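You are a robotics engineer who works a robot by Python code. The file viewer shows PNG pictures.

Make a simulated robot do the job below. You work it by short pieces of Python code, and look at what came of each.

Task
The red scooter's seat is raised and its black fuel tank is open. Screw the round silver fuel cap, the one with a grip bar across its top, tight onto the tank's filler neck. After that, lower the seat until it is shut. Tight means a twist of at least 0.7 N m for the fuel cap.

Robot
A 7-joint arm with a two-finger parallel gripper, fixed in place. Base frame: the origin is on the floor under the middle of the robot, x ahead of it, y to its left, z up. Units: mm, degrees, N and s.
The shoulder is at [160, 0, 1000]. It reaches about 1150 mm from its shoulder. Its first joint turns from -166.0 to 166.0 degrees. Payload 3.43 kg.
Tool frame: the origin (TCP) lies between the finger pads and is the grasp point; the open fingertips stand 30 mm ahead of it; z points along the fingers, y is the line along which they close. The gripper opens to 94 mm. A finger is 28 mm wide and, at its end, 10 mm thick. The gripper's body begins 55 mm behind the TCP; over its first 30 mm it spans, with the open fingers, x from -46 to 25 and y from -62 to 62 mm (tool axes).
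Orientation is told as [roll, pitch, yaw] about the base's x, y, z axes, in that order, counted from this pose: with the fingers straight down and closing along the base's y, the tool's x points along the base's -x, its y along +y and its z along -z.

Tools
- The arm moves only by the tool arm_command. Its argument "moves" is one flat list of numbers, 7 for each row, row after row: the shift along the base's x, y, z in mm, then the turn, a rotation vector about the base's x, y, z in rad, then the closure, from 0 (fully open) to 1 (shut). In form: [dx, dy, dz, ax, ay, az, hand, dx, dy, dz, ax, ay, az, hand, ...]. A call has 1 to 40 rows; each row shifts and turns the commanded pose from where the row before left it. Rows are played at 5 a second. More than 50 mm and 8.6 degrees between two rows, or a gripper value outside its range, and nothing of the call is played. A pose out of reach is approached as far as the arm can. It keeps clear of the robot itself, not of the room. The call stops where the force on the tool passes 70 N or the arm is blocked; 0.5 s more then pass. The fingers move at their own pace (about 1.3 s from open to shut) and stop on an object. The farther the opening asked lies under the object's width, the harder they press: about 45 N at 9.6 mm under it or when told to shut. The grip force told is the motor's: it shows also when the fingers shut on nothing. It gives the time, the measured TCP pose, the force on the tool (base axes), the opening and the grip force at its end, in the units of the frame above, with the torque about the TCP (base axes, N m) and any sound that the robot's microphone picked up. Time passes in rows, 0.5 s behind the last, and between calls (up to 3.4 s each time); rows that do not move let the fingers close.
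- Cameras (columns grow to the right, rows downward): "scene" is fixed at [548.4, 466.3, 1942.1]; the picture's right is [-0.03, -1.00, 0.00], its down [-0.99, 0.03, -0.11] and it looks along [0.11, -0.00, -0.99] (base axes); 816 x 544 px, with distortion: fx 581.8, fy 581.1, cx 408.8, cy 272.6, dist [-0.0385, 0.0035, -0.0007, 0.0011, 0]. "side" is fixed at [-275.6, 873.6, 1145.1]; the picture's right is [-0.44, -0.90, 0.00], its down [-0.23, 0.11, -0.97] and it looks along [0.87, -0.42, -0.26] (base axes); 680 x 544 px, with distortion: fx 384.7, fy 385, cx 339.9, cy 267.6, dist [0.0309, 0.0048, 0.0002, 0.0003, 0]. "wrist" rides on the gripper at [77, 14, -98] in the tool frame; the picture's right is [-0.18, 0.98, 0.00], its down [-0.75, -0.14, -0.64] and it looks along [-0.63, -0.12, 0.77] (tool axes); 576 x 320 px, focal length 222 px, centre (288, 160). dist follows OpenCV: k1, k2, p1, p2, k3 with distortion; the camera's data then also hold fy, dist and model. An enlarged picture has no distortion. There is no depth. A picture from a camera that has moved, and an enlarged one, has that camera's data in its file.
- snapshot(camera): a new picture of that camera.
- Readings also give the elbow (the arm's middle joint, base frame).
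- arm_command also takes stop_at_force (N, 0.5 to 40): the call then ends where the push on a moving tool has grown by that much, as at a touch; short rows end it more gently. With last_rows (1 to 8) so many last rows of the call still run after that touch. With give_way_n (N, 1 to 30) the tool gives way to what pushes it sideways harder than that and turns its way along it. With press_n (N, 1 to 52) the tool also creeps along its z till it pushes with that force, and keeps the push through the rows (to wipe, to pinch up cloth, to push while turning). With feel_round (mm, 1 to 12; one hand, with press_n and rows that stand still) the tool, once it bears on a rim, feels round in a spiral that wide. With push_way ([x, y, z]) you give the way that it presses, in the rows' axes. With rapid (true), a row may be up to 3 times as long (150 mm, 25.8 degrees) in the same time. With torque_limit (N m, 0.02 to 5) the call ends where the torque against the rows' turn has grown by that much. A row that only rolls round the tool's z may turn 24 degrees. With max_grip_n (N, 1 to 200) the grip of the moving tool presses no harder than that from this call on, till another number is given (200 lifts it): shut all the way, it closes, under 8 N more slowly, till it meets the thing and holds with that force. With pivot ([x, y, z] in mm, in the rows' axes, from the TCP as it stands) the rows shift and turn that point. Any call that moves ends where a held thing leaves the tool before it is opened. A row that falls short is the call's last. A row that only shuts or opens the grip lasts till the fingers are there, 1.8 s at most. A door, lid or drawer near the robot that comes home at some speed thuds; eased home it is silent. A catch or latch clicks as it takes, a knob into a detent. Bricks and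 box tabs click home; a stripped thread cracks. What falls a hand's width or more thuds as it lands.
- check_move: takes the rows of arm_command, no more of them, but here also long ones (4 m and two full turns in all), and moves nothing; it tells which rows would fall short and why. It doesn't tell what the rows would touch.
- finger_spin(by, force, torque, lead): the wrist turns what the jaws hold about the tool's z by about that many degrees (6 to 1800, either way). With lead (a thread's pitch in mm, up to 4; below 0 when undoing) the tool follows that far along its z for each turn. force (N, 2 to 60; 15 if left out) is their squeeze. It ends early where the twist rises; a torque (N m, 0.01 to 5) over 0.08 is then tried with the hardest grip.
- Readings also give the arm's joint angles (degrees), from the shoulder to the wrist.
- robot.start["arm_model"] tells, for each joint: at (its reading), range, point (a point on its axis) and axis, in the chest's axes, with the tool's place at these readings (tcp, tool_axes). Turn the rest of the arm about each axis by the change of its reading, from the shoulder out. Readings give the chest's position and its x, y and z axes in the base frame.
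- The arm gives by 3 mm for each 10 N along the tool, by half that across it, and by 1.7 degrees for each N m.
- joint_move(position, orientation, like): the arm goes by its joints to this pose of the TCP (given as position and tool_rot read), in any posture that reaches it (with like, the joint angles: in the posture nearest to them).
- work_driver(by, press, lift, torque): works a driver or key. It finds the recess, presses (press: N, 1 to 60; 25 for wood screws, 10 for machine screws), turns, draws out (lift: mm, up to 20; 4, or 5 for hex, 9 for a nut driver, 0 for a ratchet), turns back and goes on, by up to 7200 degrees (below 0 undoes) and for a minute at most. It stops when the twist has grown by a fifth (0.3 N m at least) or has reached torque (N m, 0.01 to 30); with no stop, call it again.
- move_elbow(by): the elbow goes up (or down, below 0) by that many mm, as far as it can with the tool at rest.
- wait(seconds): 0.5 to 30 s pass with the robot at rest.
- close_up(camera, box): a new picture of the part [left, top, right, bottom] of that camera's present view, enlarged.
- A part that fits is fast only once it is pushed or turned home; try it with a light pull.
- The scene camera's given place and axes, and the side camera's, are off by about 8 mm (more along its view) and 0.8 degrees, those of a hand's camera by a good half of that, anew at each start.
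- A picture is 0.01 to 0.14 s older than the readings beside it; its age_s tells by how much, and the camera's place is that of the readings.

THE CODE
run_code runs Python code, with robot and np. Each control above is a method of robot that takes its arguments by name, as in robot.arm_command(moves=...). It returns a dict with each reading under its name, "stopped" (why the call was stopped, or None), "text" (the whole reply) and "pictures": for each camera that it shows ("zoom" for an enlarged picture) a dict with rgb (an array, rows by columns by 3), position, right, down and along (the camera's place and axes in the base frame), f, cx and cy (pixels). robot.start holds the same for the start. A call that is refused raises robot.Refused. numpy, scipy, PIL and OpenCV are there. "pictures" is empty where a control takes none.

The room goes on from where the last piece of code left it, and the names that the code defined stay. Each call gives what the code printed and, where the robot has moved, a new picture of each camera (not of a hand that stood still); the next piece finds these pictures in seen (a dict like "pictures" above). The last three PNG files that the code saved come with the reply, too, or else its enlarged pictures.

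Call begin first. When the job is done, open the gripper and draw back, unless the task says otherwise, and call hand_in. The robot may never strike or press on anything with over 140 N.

Request:
begin()

```text
The code runs in /workdir/runs/start0.
t: 0.0
position: [552.0, 148.9, 1290.5]
tool_rot: [0.0, 0.0, 0.0]
wrist_force: [-0.8, -0.3, -0.1]
moment: [-0.03, 0.01, 0.0]
finger_gap: 94.0
finger_force: 0.0
joint angles: [-17.8, -7.8, 2.6, 103.7, 0.4, 84.1, 20.4]
elbow: [134.0, -6.6, 1495.4]
chest position: [160.0, 0.4, 999.2]
chest axes: [[1.0, 0.0, -0.0004], [0.0, 1.0, 0.0], [0.0004, 0.0, 1.0]]
at 0 s; pictures: scene, wrist, side
```

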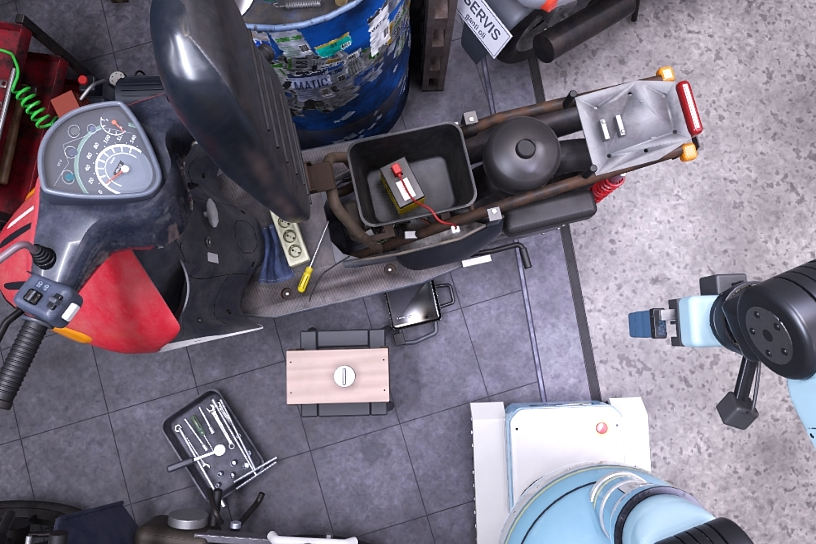

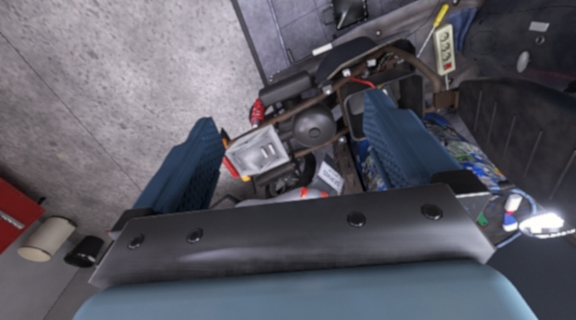

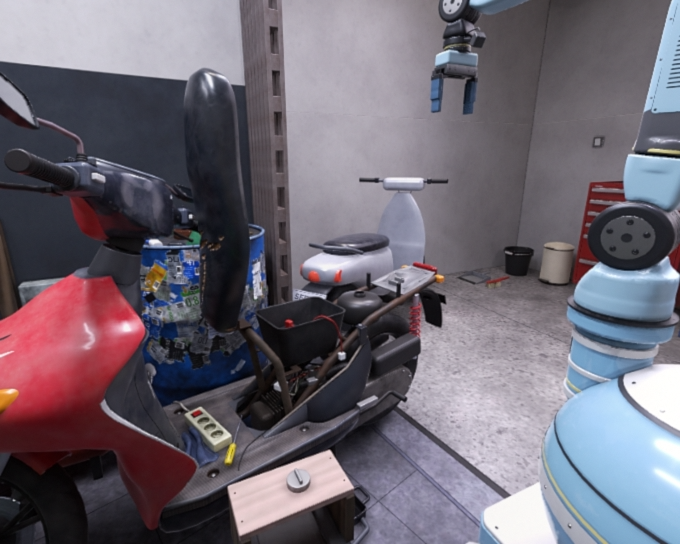

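```python
print(robot.start.keys())
for k,v in robot.start.items():
    if k!='pictures': print(k, v)
for c,p in robot.start['pictures'].items():
    print(c,{k:(v if k!='rgb' else v.shape) for k,v in p.items()})
z1=robot.close_up(camera='scene',box=[280,320,410,425])
z2=robot.close_up(camera='scene',box=[460,90,600,220])
z3=robot.close_up(camera='side',box=[220,430,370,544])
print(z1['text'])
print({k:(v if k!='rgb' else v.shape) for k,v in z1['pictures']['zoom'].items()})
```

```text
dict_keys(['stopped', 'text', 't', 'position', 'tool_rot', 'wrist_force', 'moment', 'finger_gap', 'finger_force', 'joint angles', 'elbow', 'chest position', 'chest axes', 'pictures', 'arm_model'])
stopped None
text t: 0.0
position: [552.0, 148.9, 1290.5]
tool_rot: [0.0, 0.0, 0.0]
wrist_force: [-0.8, -0.3, -0.1]
moment: [-0.03, 0.01, 0.0]
finger_gap: 94.0
finger_force: 0.0
joint angles: [-17.8, -7.8, 2.6, 103.7, 0.4, 84.1, 20.4]
elbow: [134.0, -6.6, 1495.4]
chest position: [160.0, 0.4, 999.2]
chest axes: [[1.0, 0.0, -0.0004], [0.0, 1.0, 0.0], [0.0004, 0.0, 1.0]]
t 0.0
position [552.0, 148.9, 1290.5]
tool_rot [0.0, 0.0, 0.0]
wrist_force [-0.8, -0.3, -0.1]
moment [-0.03, 0.01, 0.0]
finger_gap 94.0
finger_force 0.0
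joint angles [-17.8, -7.8, 2.6, 103.7, 0.4, 84.1, 20.4]
elbow [134.0, -6.6, 1495.4]
chest position [160.0, 0.4, 999.2]
chest axes [[1.0, 0.0, -0.0004], [0.0, 1.0, 0.0], [0.0004, 0.0, 1.0]]
arm_model {'at': [-17.77, -7.77, 2.64, 103.71, 0.36, 84.06, 20.36], 'range': [[-164.0, 164.0], [-84.0, 118.0], [-147.0, 147.0], [2.0, 147.0], [-164.0, 164.0], [-115.0, 115.0], [-172.0, 172.0]], 'point': [[-0.3, 0.0, -158.5], [-0.4, 0.0, 1.5], [-19.7, -6.2, 149.6], [-25.0, -5.8, 500.9], [110.9, 44.9, 529.0], [391.1, 148.8, 498.0], [391.1, 148.8, 428.0]], 'axis': [[0.0004, 0.0, -1.0], [-0.3053, 0.9523, -0.0001], [-0.1292, -0.0413, 0.9908], [-0.3484, 0.9373, -0.0063], [0.9326, 0.3459, -0.1031], [-0.3478, 0.9376, -0.0001], [0.0004, 0.0, -1.0]], 'slides': [False, False, False, False, False, False, False], 'tcp': [391.2, 148.8, 293.0], 'tool_axes': [[-1.0, 0.0001, -0.0004], [0.0001, 1.0, 0.0], [0.0004, 0.0, -1.0]]}
scene {'position': array([ 548.4,  466.3, 1942.1]), 'right': array([-0.0296, -0.9996,  0.    ]), 'down': array([-0.9937,  0.0295, -0.1077]), 'along': array([ 0.1076, -0.0032, -0.9942]), 'f': 581.8, 'cx': 408.8, 'cy': 272.6, 'fy': 581.1, 'dist': array([-0.0385,  0.0035, -0.0007,  0.0011,  0.    ]), 'model': 'radial', 'age_s': 0.047, 'rgb': (544, 816, 3)}
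wrist {'position': array([ 475.4,  163.3, 1387. ]), 'right': array([1.838e-01, 9.830e-01, 1.000e-04]), 'down': array([ 0.7547, -0.1412,  0.6407]), 'along': array([ 0.6298, -0.1177, -0.7679]), 'f': 222.4, 'cx': 288.0, 'cy': 160.0, 'age_s': 0.024, 'rgb': (320, 576, 3)}
side {'position': array([-275.6,  873.6, 1145.1]), 'right': array([-0.4391, -0.8985,  0.    ]), 'down': array([-0.2336,  0.1141, -0.9656]), 'along': array([ 0.8676, -0.424 , -0.26  ]), 'f': 384.7, 'cx': 339.9, 'cy': 267.6, 'fy': 385.0, 'dist': array([0.0309, 0.0048, 0.0002, 0.0003, 0.    ]), 'model': 'radial', 'age_s': 0.045, 'rgb': (544, 680, 3)}
5.11 times; it has an f, cx and cy of its own
{'position': array([ 548.4,  466.3, 1942.1]), 'right': array([-0.0296, -0.9996,  0.    ]), 'down': array([-0.9937,  0.0295, -0.1077]), 'along': array([ 0.1076, -0.0032, -0.9942]), 'f': 2974.7, 'cx': 736.1, 'cy': -243.0, 'age_s': 0.047, 'rgb': (542, 816, 3)}
at 0 s; pictures: 002_zoom.png, 003_zoom.png, 004_zoom.png
```

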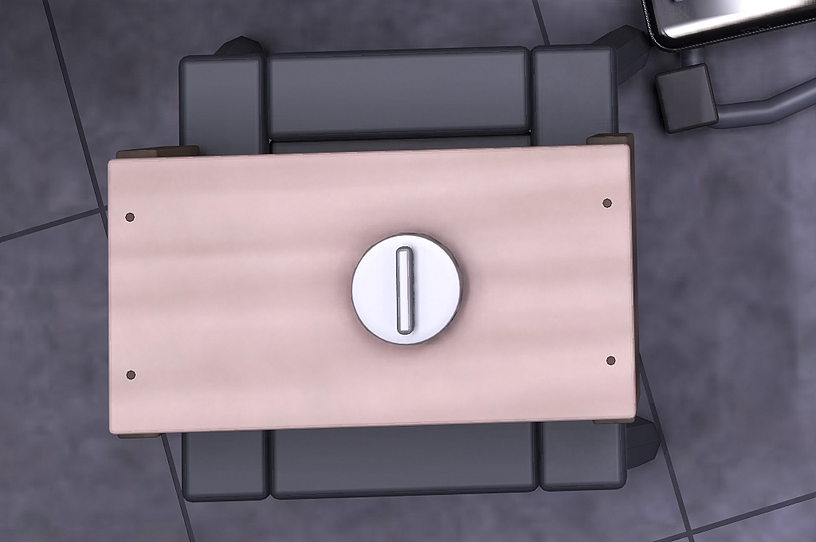

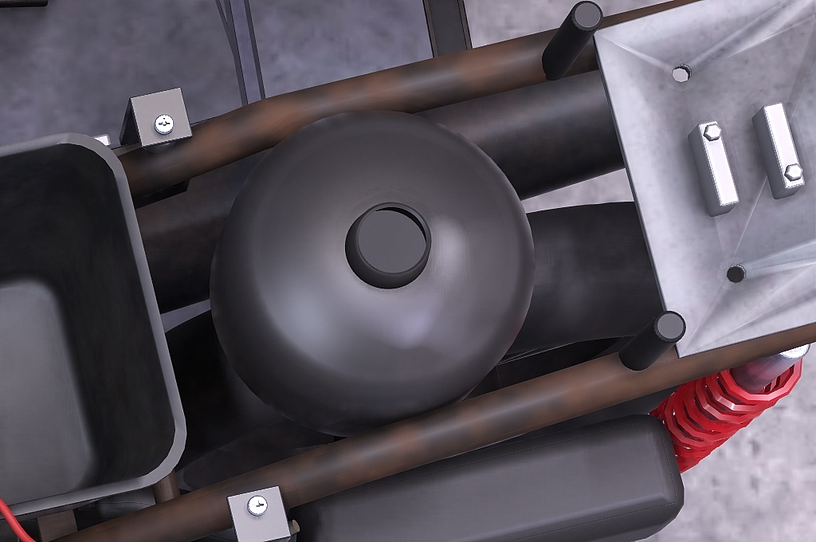

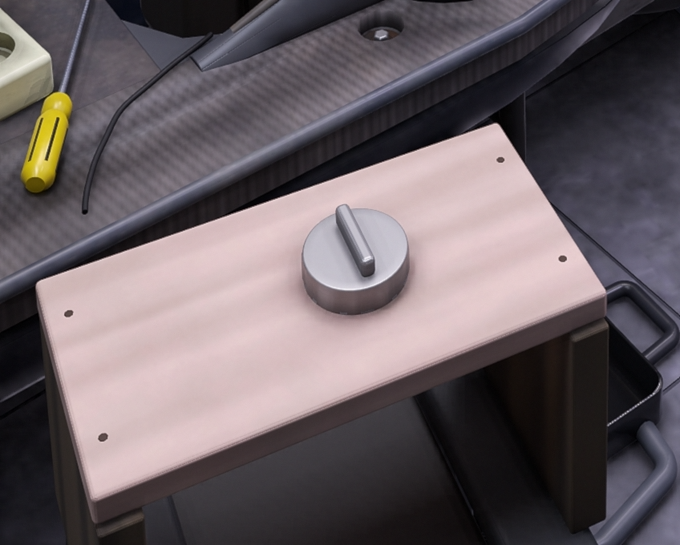

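```python
import cv2
from PIL import Image
def ray(p,u,v):
    if 'dist' in p:
        K=np.array([[p['f'],0,p['cx']],[0,p.get('fy',p['f']),p['cy']],[0,0,1.]])
        x,y=cv2.undistortPoints(np.array([[[u,v]]],float),K,np.array(p['dist']))[0,0]
    else:
        x,y=(u-p['cx'])/p['f'],(v-p['cy'])/p['f']
    d=np.array(p['along'])+x*np.array(p['right'])+y*np.array(p['down'])
    return np.array(p['position'],float),d/np.linalg.norm(d)
def tri(*rs):
    A=np.zeros((3,3));b=np.zeros(3)
    for o,d in rs:
        M=np.eye(3)-np.outer(d,d);A+=M;b+=M@o
    x=np.linalg.solve(A,b)
    return x,[float(np.linalg.norm(np.cross(x-o,d))) for o,d in rs]
def onz(r,z):
    o,d=r;return o+d*(z-o[2])/d[2]
def proj(p,X):
    X=np.atleast_2d(X)-p['position']
    c=np.stack([X@p['right'],X@p['down'],X@p['along']],1)
    K=np.array([[p['f'],0,p['cx']],[0,p.get('fy',p['f']),p['cy']],[0,0,1.]])
    return cv2.projectPoints(c,np.zeros(3),np.zeros(3),K,np.array(p.get('dist',np.zeros(5)),float))[0][:,0]
Z1,Z2,Z3=[z['pictures']['zoom'] for z in (z1,z2,z3)]
np.set_printoptions(precision=2,suppress=True)
print('cap top',tri(ray(Z1,406,289),ray(Z3,355,247)))
print('bar ends',tri(ray(Z1,404,250),ray(Z3,343,207)),tri(ray(Z1,405,330),ray(Z3,368,259)))
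for a,b in [((130,217),(68,314)),((131,375),(103,437)),((607,203),(500,160)),((611,360),(562,259))]:
    print(tri(ray(Z1,*a),ray(Z3,*b)))
Z4=robot.close_up(camera='side',box=[320,250,450,350])['pictures']['zoom']
Z5=robot.close_up(camera='side',box=[120,50,400,380])['pictures']['zoom']
Z6=robot.close_up(camera='scene',box=[120,0,480,260])['pictures']['zoom']
```

```text
cap top (array([447.58, 632.39, 429.35]), [2.785377839230609, 2.7853778392306414])
bar ends (array([467.33, 631.86, 438.  ]), [3.0136398764035435, 3.013639876403788]) (array([428.05, 632.24, 438.49]), [2.7695901119621102, 2.7695901119621205])
(array([486.96, 773.41, 413.24]), [3.06918372733979, 3.0691837273396527])
(array([407.87, 773.29, 413.65]), [3.2336146777632218, 3.2336146777633834])
(array([486.59, 531.36, 413.83]), [2.668928312334832, 2.6689283123347756])
(array([407.93, 531.42, 413.38]), [2.5887156885686853, 2.588715688568773])
at 0 s; pictures: 005_zoom.png, 006_zoom.png, 007_zoom.png
```

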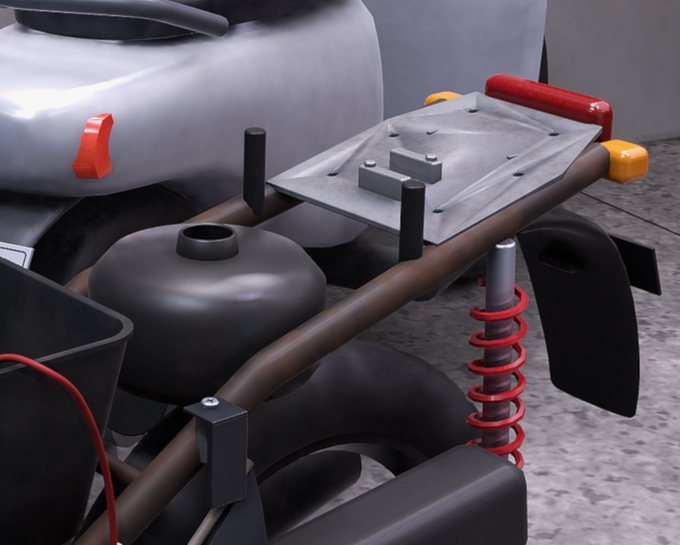

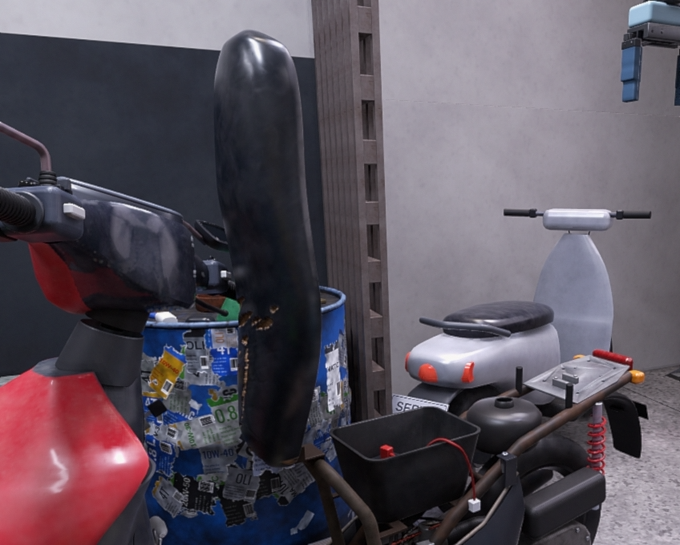

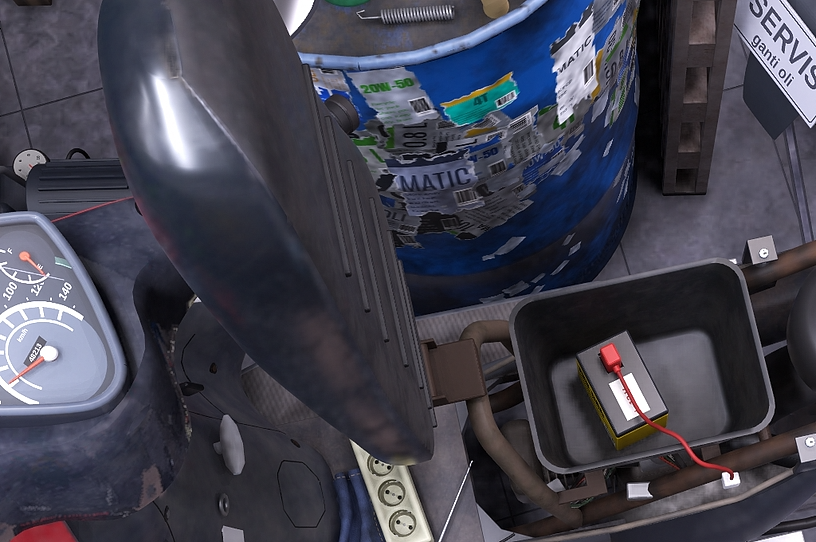

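```python
print('neck',tri(ray(Z2,391,239),ray(Z4,208,232)))
print('post far',tri(ray(Z2,587,14),ray(Z4,255,130)))
print('post near',tri(ray(Z2,670,326),ray(Z4,413,184)))
print('bracket screw',tri(ray(Z2,258,505),ray(Z4,210,402)))
print('hinge',tri(ray(Z6,452,370),ray(Z5,310,450)))
print('seat tip',tri(ray(Z6,165,70),ray(Z5,250,32)))
print(robot.check_move(moves=[-104,483,-700,0,0,0,0, 0,0,-150,0,0,0,0])['text'])
print(robot.check_move(moves=[420,50,-400,0,0,0,0, 0,0,-200,0,0,0,0])['text'])
Z7=robot.close_up(camera='scene',box=[495,120,555,175])['pictures']['zoom']
Z8=robot.close_up(camera='side',box=[335,275,385,315])['pictures']['zoom']
```

```text
neck (array([963.99, 185.32, 665.06]), [2.614871650603911, 2.614871650603854])
post far (array([1073.08,   82.22,  702.82]), [2.2515410276296492, 2.2515410276294046])
post near (array([900.49,  48.15, 701.11]), [2.184916425378243, 2.184916425378134])
bracket screw (array([833.37, 254.19, 593.6 ]), [2.133912678581994, 2.1339126785819102])
hinge (array([913.53, 652.6 , 647.48]), [7.906176980896075, 7.90617698089591])
seat tip (array([ 868.4 ,  696.99, 1376.63]), [3.9036386037585666, 3.9036386037585085])
every row is in reach
every row is in reach
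at 0 s; pictures: scene, wrist, side, 010_zoom.png, 011_zoom.png
```

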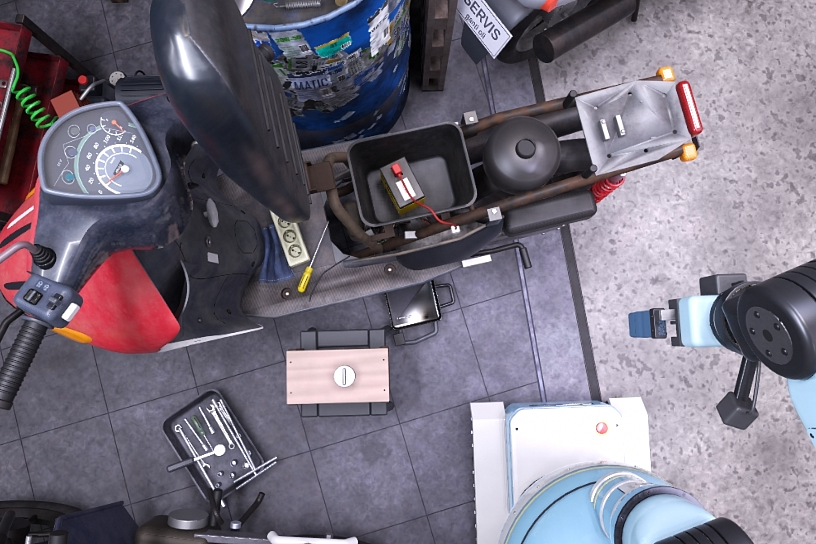

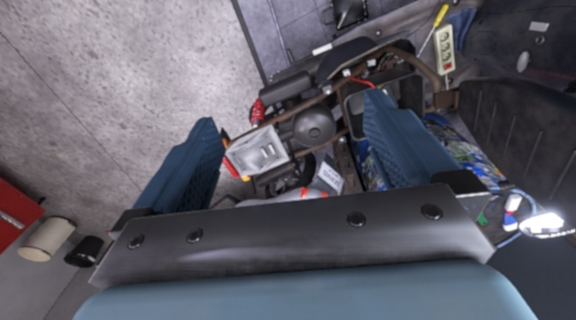

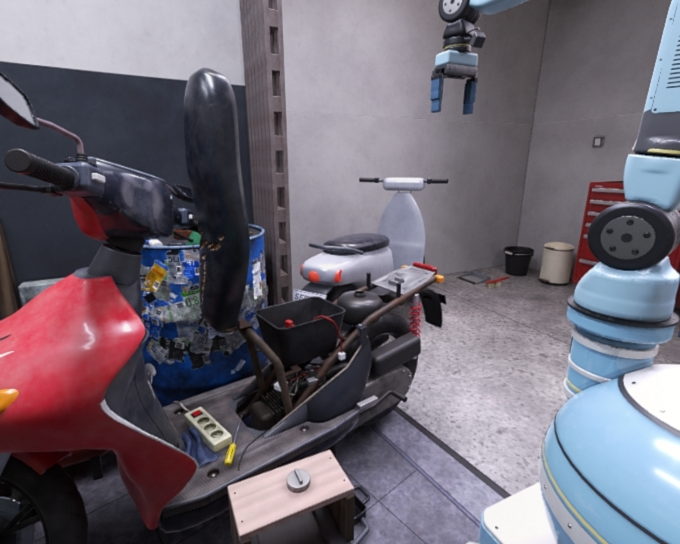

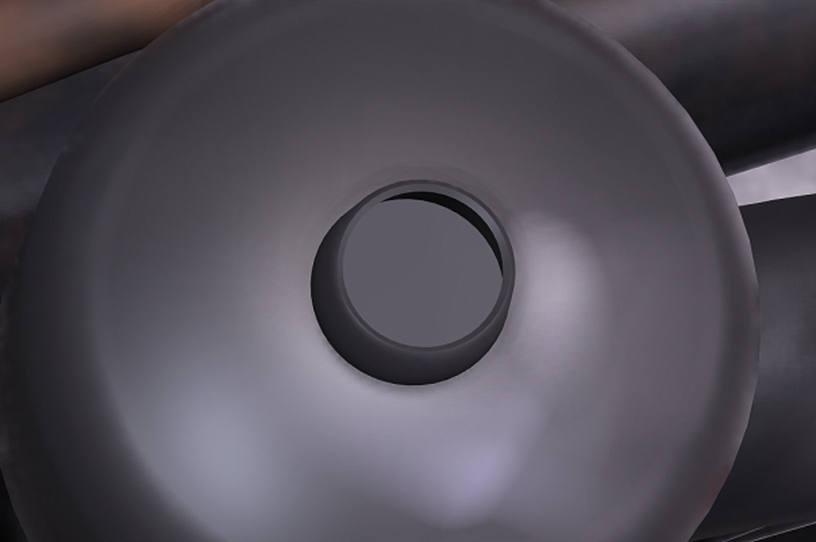

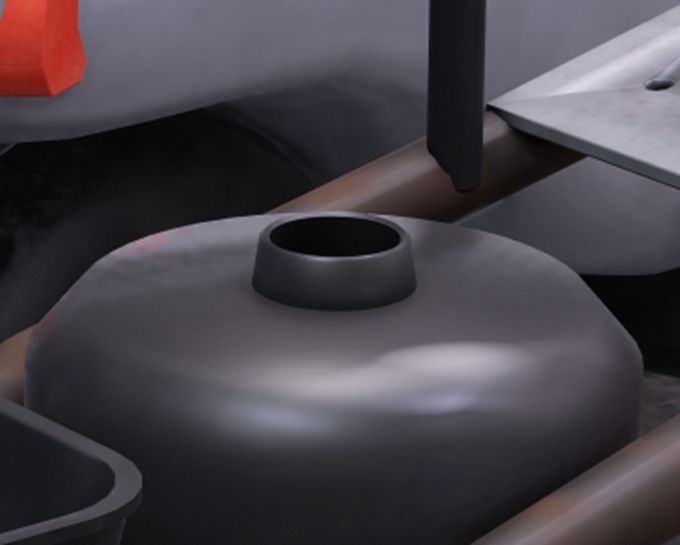

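```python
from scipy.spatial.transform import Rotation as Rot
R0=np.diag([-1.,1,-1])
def Rof(rpy): return Rot.from_euler('xyz',rpy,degrees=True).as_matrix()@R0
def rpyof(R): return Rot.from_matrix(R@R0).as_euler('xyz',degrees=True)
S={'r':robot.start,'g':0.0}
def show(r):
    print({k:r.get(k) for k in ('t','position','tool_rot','wrist_force','moment','finger_gap','finger_force','joint angles','elbow','stopped')})
    for l in r['text'].split('\n'):
        if not any(l.startswith(k) for k in ('t:','position','tool_rot','wrist_force','moment','finger_gap','finger_force','joint angles','elbow','chest','at ')): print('  >',l)
def cmd(rows,quiet=False,**kw):
    r=robot.arm_command(moves=[float(x) for x in np.array(rows).ravel()],**kw)
    S['r']=r;S['g']=float(np.array(rows).reshape(-1,7)[-1,6])
    if not quiet or r['stopped']: show(r)
    return r
def rows_to(pos,rpy=None,g=None,step=35,ang=7,start=None,ease=True):
    p0,rp0=(S['r']['position'],S['r']['tool_rot']) if start is None else start
    d=np.array(pos,float)-p0
    rv=np.zeros(3) if rpy is None else Rot.from_matrix(Rof(rpy)@Rof(rp0).T).as_rotvec()
    n=int(max(1,np.ceil(np.linalg.norm(d)/step),np.ceil(np.degrees(np.linalg.norm(rv))/ang)))
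    w=np.ones(n)
    if ease and n>=3: w=np.r_[0.4,np.ones(n-1),0.6,0.25]
    w=w/w.sum()
    g=S['g'] if g is None else g
    return [list(d*a)+list(rv*a)+[g] for a in w]
def goto(pos,rpy=None,g=None,step=35,ang=7,quiet=False,**kw):
    rows=rows_to(pos,rpy,g,step,ang)
    for i in range(0,len(rows),40):
        r=cmd(rows[i:i+40],quiet=quiet,**kw)
        if r['stopped']: break
    return r
def zoom_at(cam,X,half,pic=None):
    p=pic if pic is not None else robot.snapshot(camera=cam)['pictures'][cam]
    u,v=proj(p,X)[0]; H,W=p['rgb'].shape[:2]
    hw=half;hh=half*H/W
    u=np.clip(u,hw,W-hw);v=np.clip(v,hh,H-hh)
    return robot.close_up(camera=cam,box=[int(u-hw),int(v-hh),int(u+hw),int(v+hh)])['pictures']['zoom']
neck=np.array([964,185,665.])
r=goto([900,170,1000],[0,0,0])
r=goto([964,185,740],[0,0,0])
N=[zoom_at('wrist',neck,70)]
NP=[(r['position'],r['tool_rot'])]
```

```text
{'t': 4.1, 'position': [901.2, 168.8, 1000.4], 'tool_rot': [0.0, 0.1, 0.0], 'wrist_force': [-0.4, 0.0, 0.1], 'moment': [0.0, 0.01, -0.01], 'finger_gap': 94.0, 'finger_force': 0.0, 'joint angles': [-12.7, 38.5, 0.3, 77.7, -0.2, 63.8, 13.0], 'elbow': [497.6, 76.6, 1361.5], 'stopped': None}
  > joints allow a turn about the tool's z of: [190.0, -220.0]
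{'t': 6.5, 'position': [963.6, 186.4, 739.4], 'tool_rot': [0.0, 0.1, 0.0], 'wrist_force': [0.0, 0.3, -0.2], 'moment': [-0.03, -0.03, 0.0], 'finger_gap': 94.0, 'finger_force': 0.0, 'joint angles': [-12.9, 61.7, 0.2, 68.3, -0.2, 50.0, 13.2], 'elbow': [606.6, 103.7, 1200.1], 'stopped': None}
  > joints allow a turn about the tool's z of: [190.0, -210.0]
at 7 s; pictures: scene, wrist, side, 016_zoom.png
```

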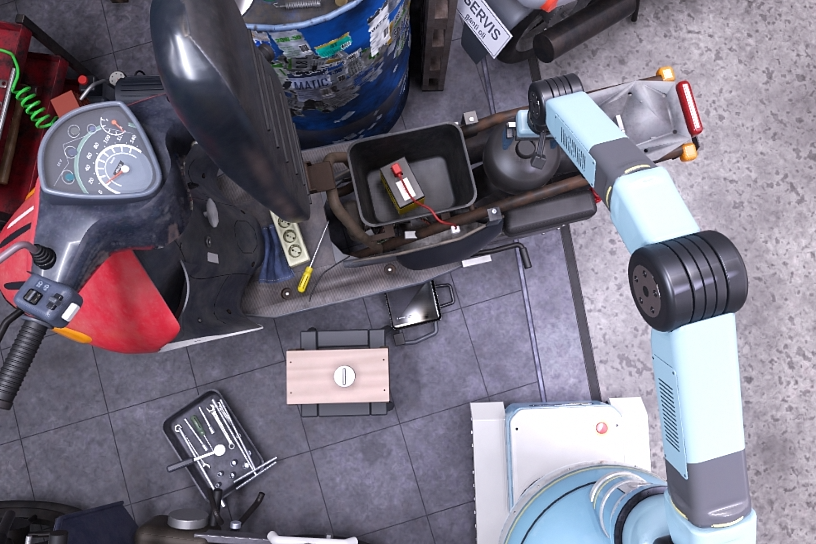

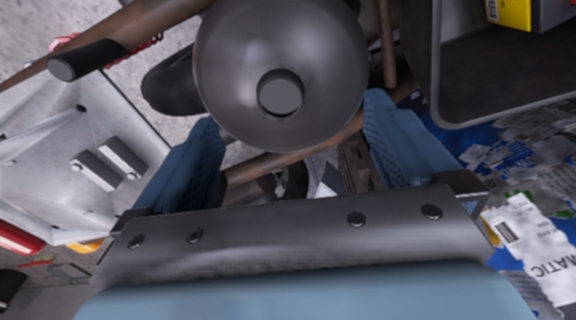

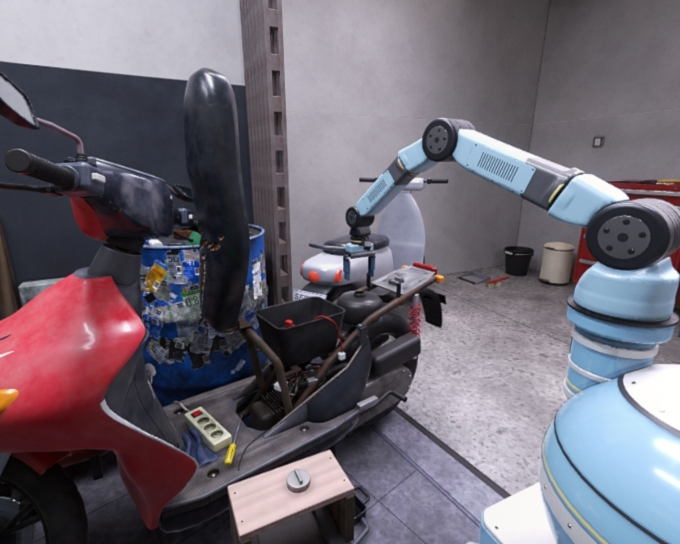

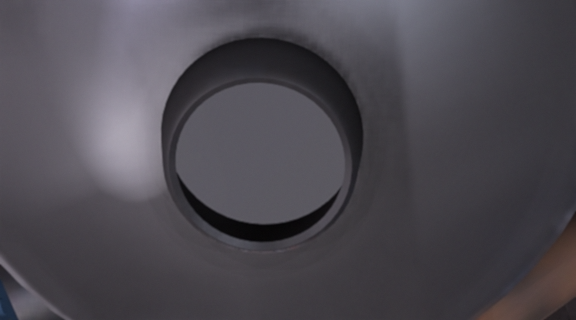

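```python
for yaw in (90,-90,-175):
    if yaw==-90: goto([964,185,740],[0,0,0],quiet=True,ang=8)
    r=goto([964,185,740],[0,0,yaw],ang=8)
    N.append(zoom_at('wrist',neck,70)); NP.append((r['position'],r['tool_rot']))
for n,p in zip(N,NP): print(p,n['position'],n['f'],n['cx'],n['cy'],proj(n,neck))
```

```text
{'t': 9.7, 'position': [962.4, 184.4, 738.9], 'tool_rot': [0.1, -0.2, 90.0], 'wrist_force': [0.1, -0.3, 0.7], 'moment': [0.03, -0.02, 0.02], 'finger_gap': 94.0, 'finger_force': 0.0, 'joint angles': [-2.5, 63.2, 19.9, 68.6, -22.5, 51.9, -63.9], 'elbow': [621.2, 37.1, 1186.6], 'stopped': None}
  > joints allow a turn about the tool's z of: [280.0, -120.0]
{'t': 16.1, 'position': [962.2, 186.6, 738.9], 'tool_rot': [-0.3, -0.1, -90.2], 'wrist_force': [0.4, 0.2, 0.2], 'moment': [0.01, -0.02, -0.01], 'finger_gap': 94.0, 'finger_force': 0.1, 'joint angles': [-23.4, 63.4, -19.8, 68.2, 22.5, 52.3, 90.0], 'elbow': [591.8, 171.2, 1188.0], 'stopped': None}
  > joints allow a turn about the tool's z of: [100.0, -300.0]
{'t': 19.5, 'position': [966.0, 184.1, 739.2], 'tool_rot': [0.2, -0.1, -174.5], 'wrist_force': [0.5, 0.1, -0.5], 'moment': [-0.02, 0.0, 0.03], 'finger_gap': 94.0, 'finger_force': 0.0, 'joint angles': [-31.2, 67.3, -36.4, 68.0, 40.5, 57.0, 165.0], 'elbow': [580.7, 222.8, 1160.5], 'stopped': None}
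  > joints allow a turn about the tool's z of: [10.0, -360.0]
([963.6, 186.4, 739.4], [0.0, 0.1, 0.0]) [887.1 199.8 837.1] 912.5 292.1 414.4 [[291.87 161.35]]
([962.4, 184.4, 738.9], [0.1, -0.2, 90.0]) [949.2 108.2 837.1] 912.5 296.2 418.5 [[292. 163.]]
([962.2, 186.6, 738.9], [-0.3, -0.1, -90.2]) [978.5 261.6 835.9] 912.5 283.9 414.4 [[288.84 160.56]]
([966.0, 184.1, 739.2], [0.2, -0.1, -174.5]) [1043.4  176.2  837.6] 912.5 300.3 410.3 [[290.72 162.87]]
at 19 s; pictures: scene, wrist, side, 020_zoom.png, 024_zoom.png, 027_zoom.png
```

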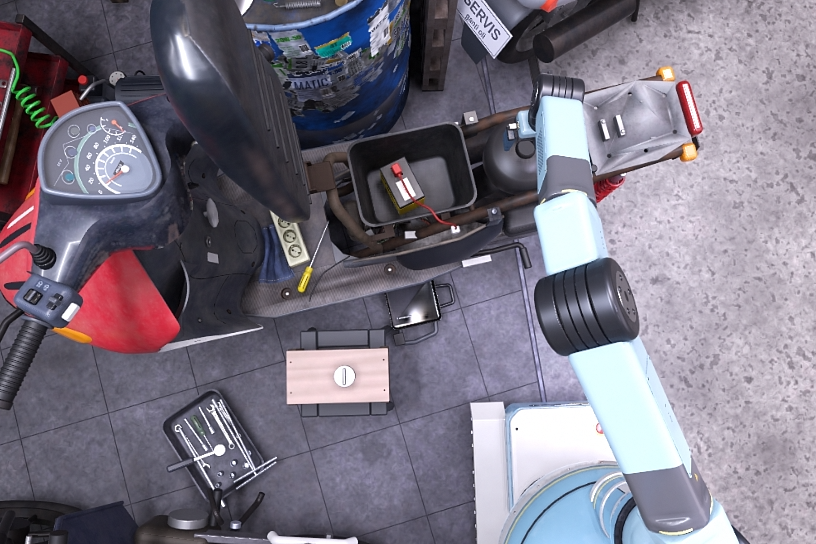

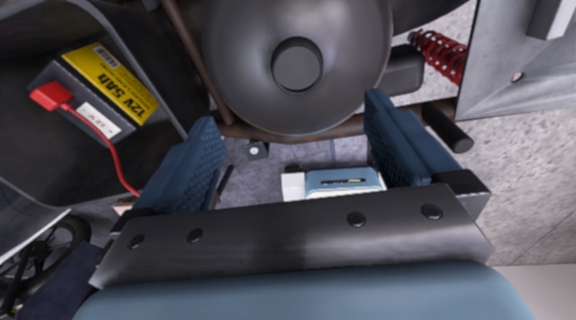

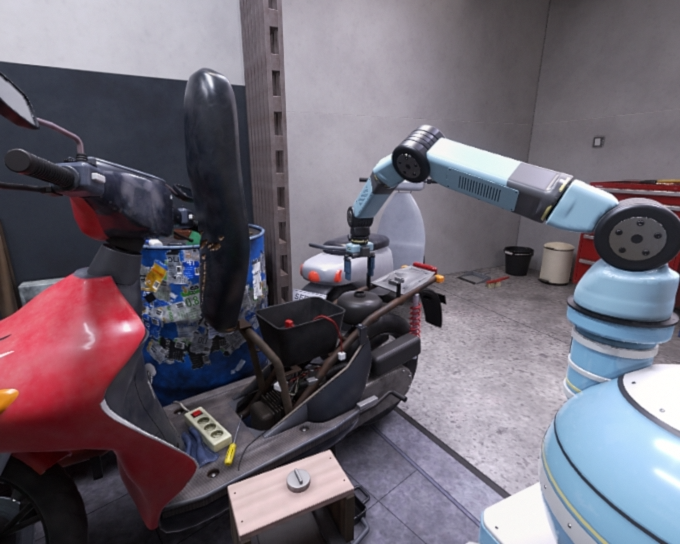

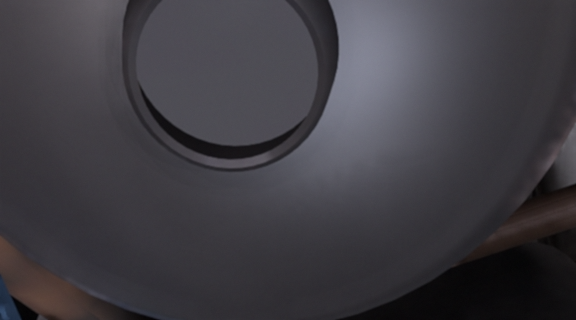

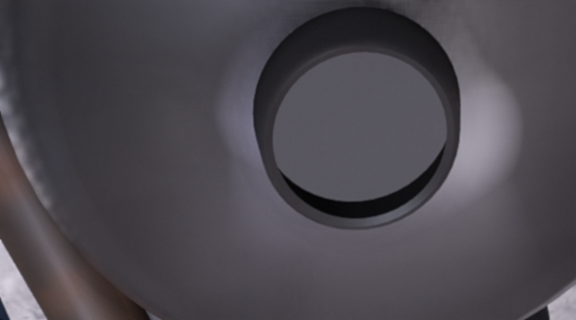

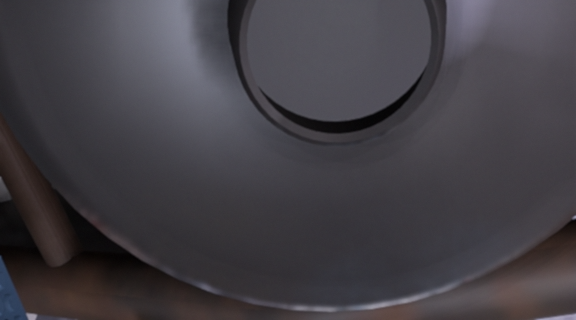

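```python
uv=[(260,165),(228,76),(360,138),(338,50)]
rs=[ray(n,*a) for n,a in zip(N,uv)]
print(tri(*rs))
for z in (650,655,660,665):
    P=np.array([onz(r_,z) for r_ in rs]);print(z,P[:,:2].tolist(),P.mean(0))
neck=tri(*rs)[0]
```

```text
(array([976.76, 174.71, 637.03]), [0.7573689855502823, 0.6520825831164352, 1.74415884766315, 1.2476078831358643])
650 [[970.2689674076707, 176.72395566420812], [974.5833568639401, 170.88278216812137], [978.4955895184817, 180.52135065453058], [980.3060986838182, 173.88949100566063]] [975.91 175.5  650.  ]
655 [[968.0463867714423, 177.34063242358258], [973.9050202294147, 169.20766773284288], [978.4957081435897, 182.70205666167072], [981.9877058617548, 173.95107173578694]] [975.61 175.8  655.  ]
660 [[965.8238061352138, 177.957309182957], [973.2266835948893, 167.53255329756436], [978.4958267686978, 184.8827626688108], [983.6693130396914, 174.01265246591328]] [975.3 176.1 660. ]
665 [[963.6012254989852, 178.57398594233146], [972.548346960364, 165.85743886228587], [978.4959453938059, 187.06346867595093], [985.350920217628, 174.0742331960396]] [975.   176.39 665.  ]
at 19 s; pictures: none, as the robot has not moved
```

```python
V=[]
def view(pos,rpy,X,half=60):
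    r=goto(pos,rpy,ang=8,quiet=True)
    r=cmd([[0,0,0,0,0,0,S['g']]],quiet=True)
    z=zoom_at('wrist',X,half)
    return dict(pic=z,pos=np.array(r['position']),rpy=np.array(r['tool_rot']))
for pos,yaw in [((976,175.5,715),-170),((976,175.5,715),-90),((976,175.5,715),0),((976,175.5,715),90),((976,175.5,800),90),((976,175.5,800),0)]:
    V.append(view(pos,[0,0,yaw],neck,65)); print(V[-1]['pos'],V[-1]['rpy'])
def sheet(ims,cols,name,gain=1):
    h,w=ims[0].shape[:2];rows=(len(ims)+cols-1)//cols
    o=np.zeros((rows*h,cols*w,3),np.uint8)
    for i,m in enumerate(ims): o[i//cols*h:i//cols*h+m.shape[0],i%cols*w:i%cols*w+m.shape[1]]=np.clip(m[:h,:w]*float(gain),0,255)
    Image.fromarray(o).save(name)
sheet([v['pic']['rgb'] for v in V],2,'necks.png',1.8)
```

```text
[976.4 175.6 717. ] [   0.1   -0.1 -170.4]
[976.4 176.  714.3] [  0.   -0.1 -89.6]
[976.6 176.4 714.8] [-0.2  0.3 -0.1]
[976.7 175.6 714.4] [-0.2  0.1 90.1]
[974.5 175.4 799.6] [ 0.4  0.1 90. ]
[977.4 173.1 799.9] [ 0.  -0.5 -0.3]
at 36 s; pictures: scene, wrist, side, necks.png
```

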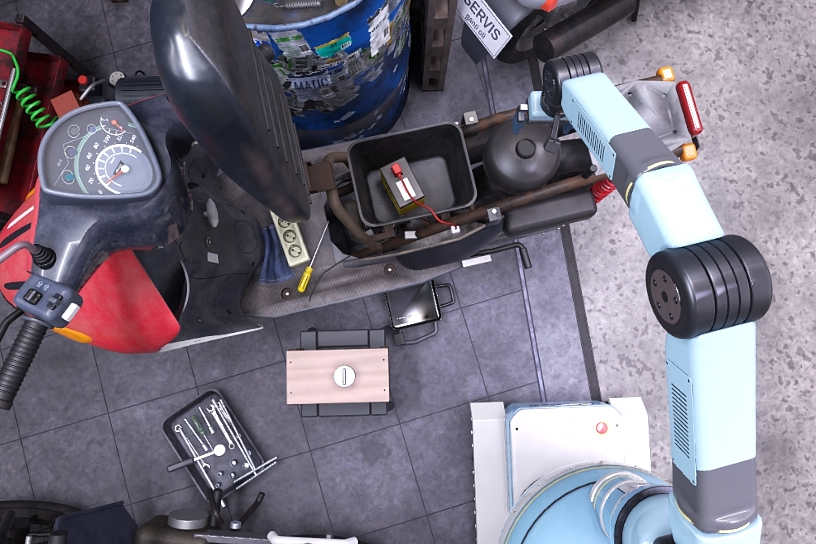

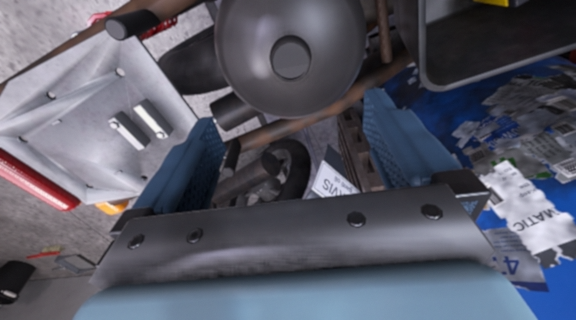

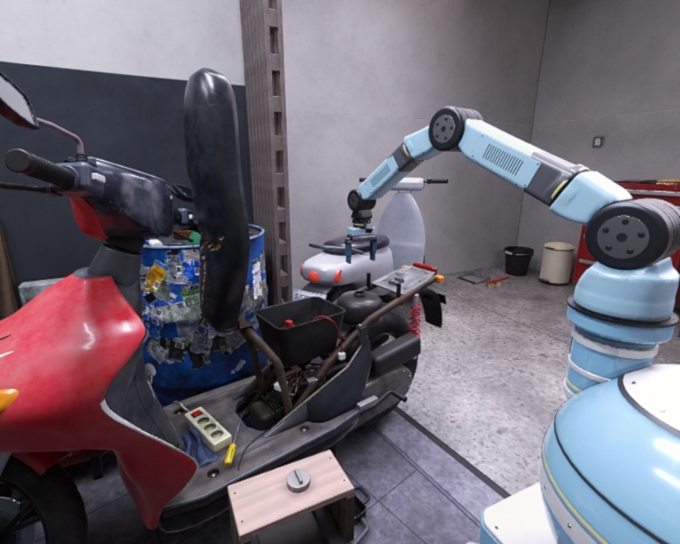

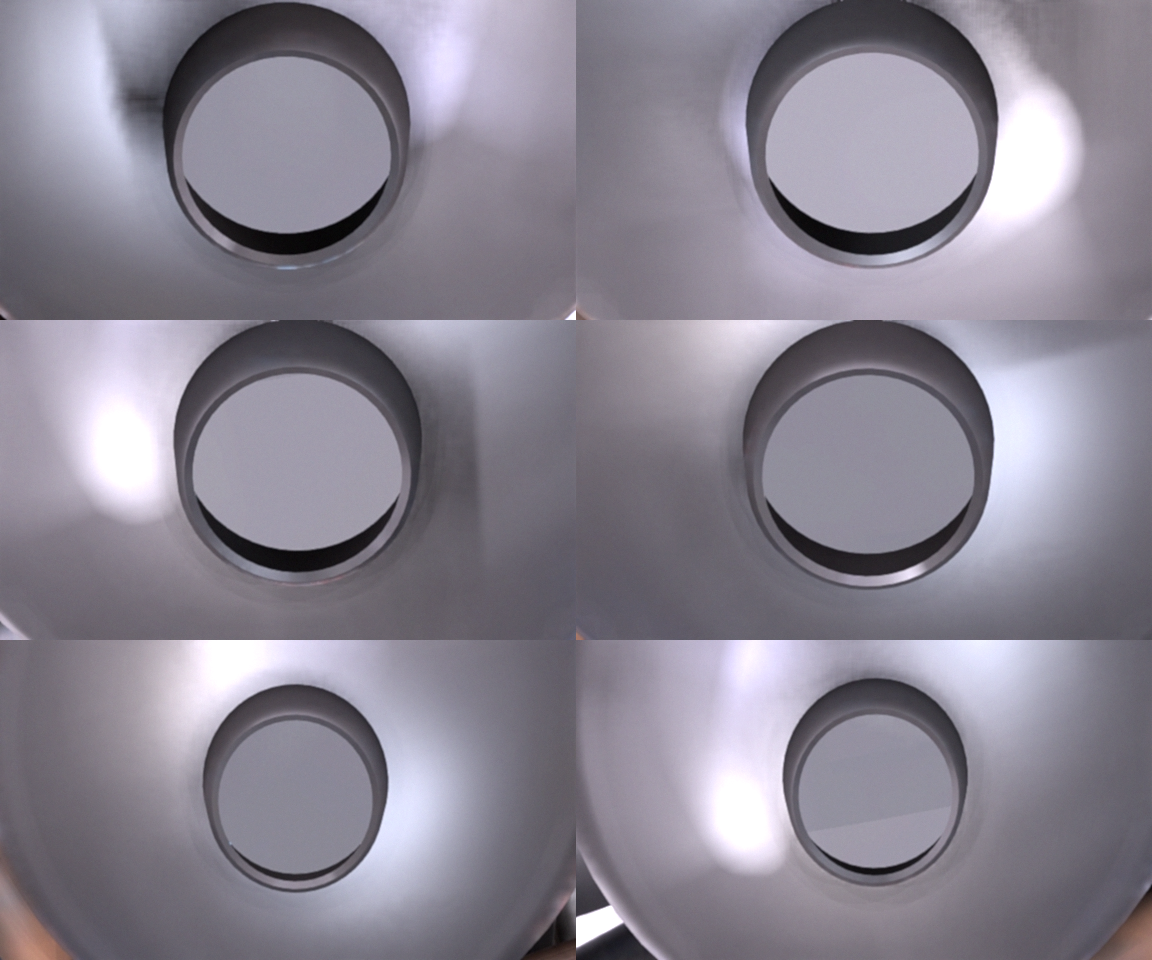

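```python
from scipy.optimize import least_squares
ext=[(182,391,56,254),(189,403,52,254),(192,402,53,251),(186,398,55,255),(218,373,80,240),(222,376,74,235)]
def corr(p,c):
    B=np.stack([p['right'],p['down'],p['along']],1)
    q=dict(p);B2=B@Rot.from_rotvec(np.radians(c[3:6])).as_matrix()
    q['position']=p['position']+B@c[:3];q['right'],q['down'],q['along']=B2.T
    return q
th=np.linspace(0,2*np.pi,360)
def circ(C,r): return np.array(C)+r*np.stack([np.cos(th),np.sin(th),0*th],1)
def extents(p,C,r):
    u=proj(p,circ(C,r));return np.array([u[:,0].min(),u[:,0].max(),u[:,1].min(),u[:,1].max()])
def res(x):
    o=[(extents(corr(v['pic'],x[4:]),x[:3],x[3])-e)/2. for v,e in zip(V,ext)]
    return np.r_[np.concatenate(o),x[4:7]/3,x[7:]/0.4]
s=least_squares(res,np.r_[neck,18,np.zeros(6)]);print(s.x,s.fun)
print(np.sqrt(np.diag(np.linalg.inv(s.jac.T@s.jac))))
neck=s.x[:3].copy();cc=s.x[4:].copy()
```

```text
[976.89 175.52 639.95  19.53   0.91   0.95   0.49  -0.11  -0.37  -0.35] [ 0.54  0.55 -1.23 -0.51  0.01 -1.28 -0.96 -1.11 -0.3  -1.2   1.05  0.93
  1.36  1.19  0.75  1.19  0.13  0.22 -0.74  0.43 -0.89 -0.61 -0.03  0.42
  0.3   0.32  0.16 -0.28 -0.92 -0.88]
[0.12 0.12 3.94 0.31 0.8  2.39 2.58 0.25 0.29 0.32]
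at 36 s; pictures: none, as the robot has not moved
```

```python
goto([750,280,880],[0,0,0],quiet=True)
goto([470,560,750],[0,0,0],quiet=False)
cap=np.array([455,625,410.])
C=[view([455,625,540],[0,0,0],cap,70)]
show(S['r'])
```

```text
{'t': 41.6, 'position': [467.6, 560.9, 750.1], 'tool_rot': [-0.1, -0.2, 0.1], 'wrist_force': [0.6, -0.8, 0.4], 'moment': [0.01, 0.03, -0.01], 'finger_gap': 94.0, 'finger_force': 0.0, 'joint angles': [-62.3, 45.3, -1.5, 105.0, 1.5, 29.8, 59.9], 'elbow': [338.6, 340.5, 1319.0], 'stopped': None}
  > joints allow a turn about the tool's z of: [160.0, -290.0]
{'t': 44.4, 'position': [458.3, 624.3, 540.1], 'tool_rot': [0.0, -0.1, 0.1], 'wrist_force': [-0.1, 0.3, 0.3], 'moment': [-0.02, 0.0, 0.0], 'finger_gap': 94.0, 'finger_force': 0.1, 'joint angles': [-65.6, 69.1, -1.6, 88.0, 3.2, 23.0, 62.0], 'elbow': [356.5, 436.0, 1138.9], 'stopped': None}
  > mean force: [-0.13, 0.58, 0.24]
  > joints allow a turn about the tool's z of: [150.0, -280.0]
at 44 s; pictures: scene, wrist, side, 059_zoom.png
```

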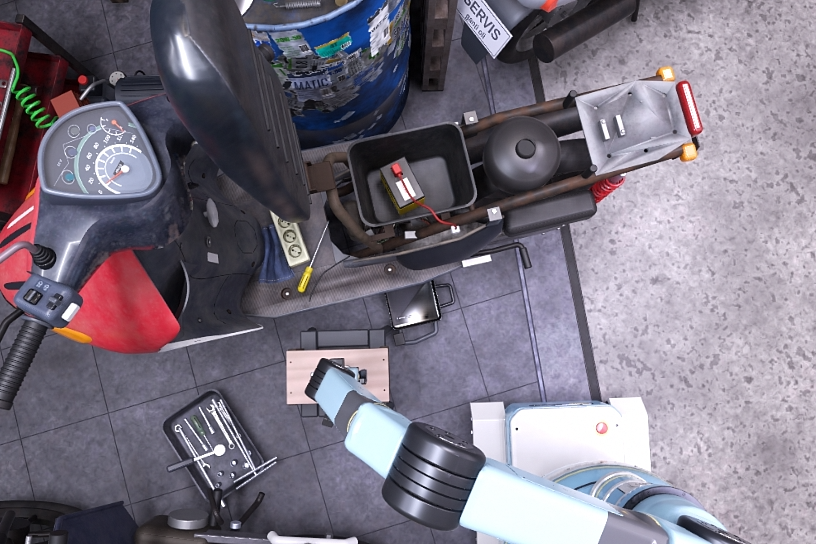

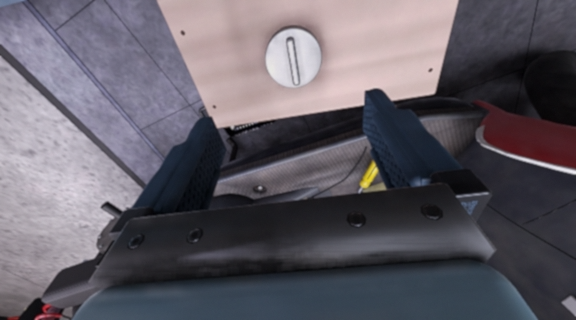

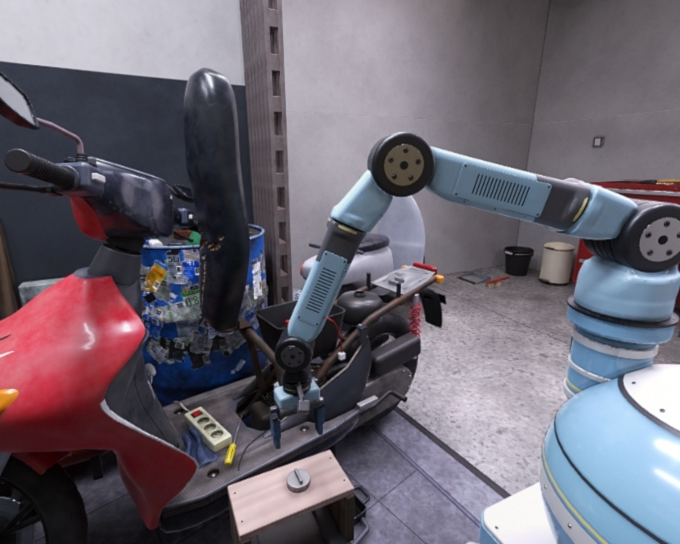

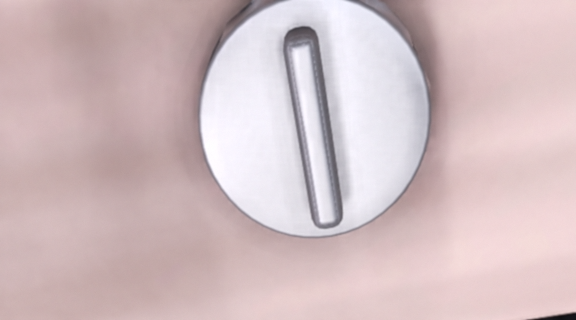

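```python
p=corr(C[0]['pic'],cc)
for z in (400,410,420): print(onz(ray(p,315,115),z))
cap=np.array([453,626,412.])
C=[view([453,626,490],[0,0,y],cap,85) for y in (-80,90,0)]
for v in C: print(v['pos'],v['rpy'])
sheet([v['pic']['rgb'] for v in C],2,'caps.png',1)
Zs=robot.close_up(camera='side',box=[250,410,350,510])['pictures']['zoom']
Image.fromarray(Zs['rgb']).save('s.png')
```

```text
[449.45 630.77 400.  ]
[446.68 631.15 410.  ]
[443.92 631.53 420.  ]
[452.6 628.8 489.9] [ -0.4   0.4 -80.2]
[452.1 625.1 489.7] [ 0.3  0.1 89.9]
[453.4 625.8 489.9] [ 0.1 -0.3  0. ]
at 57 s; pictures: scene, wrist, side, caps.png, s.png
```

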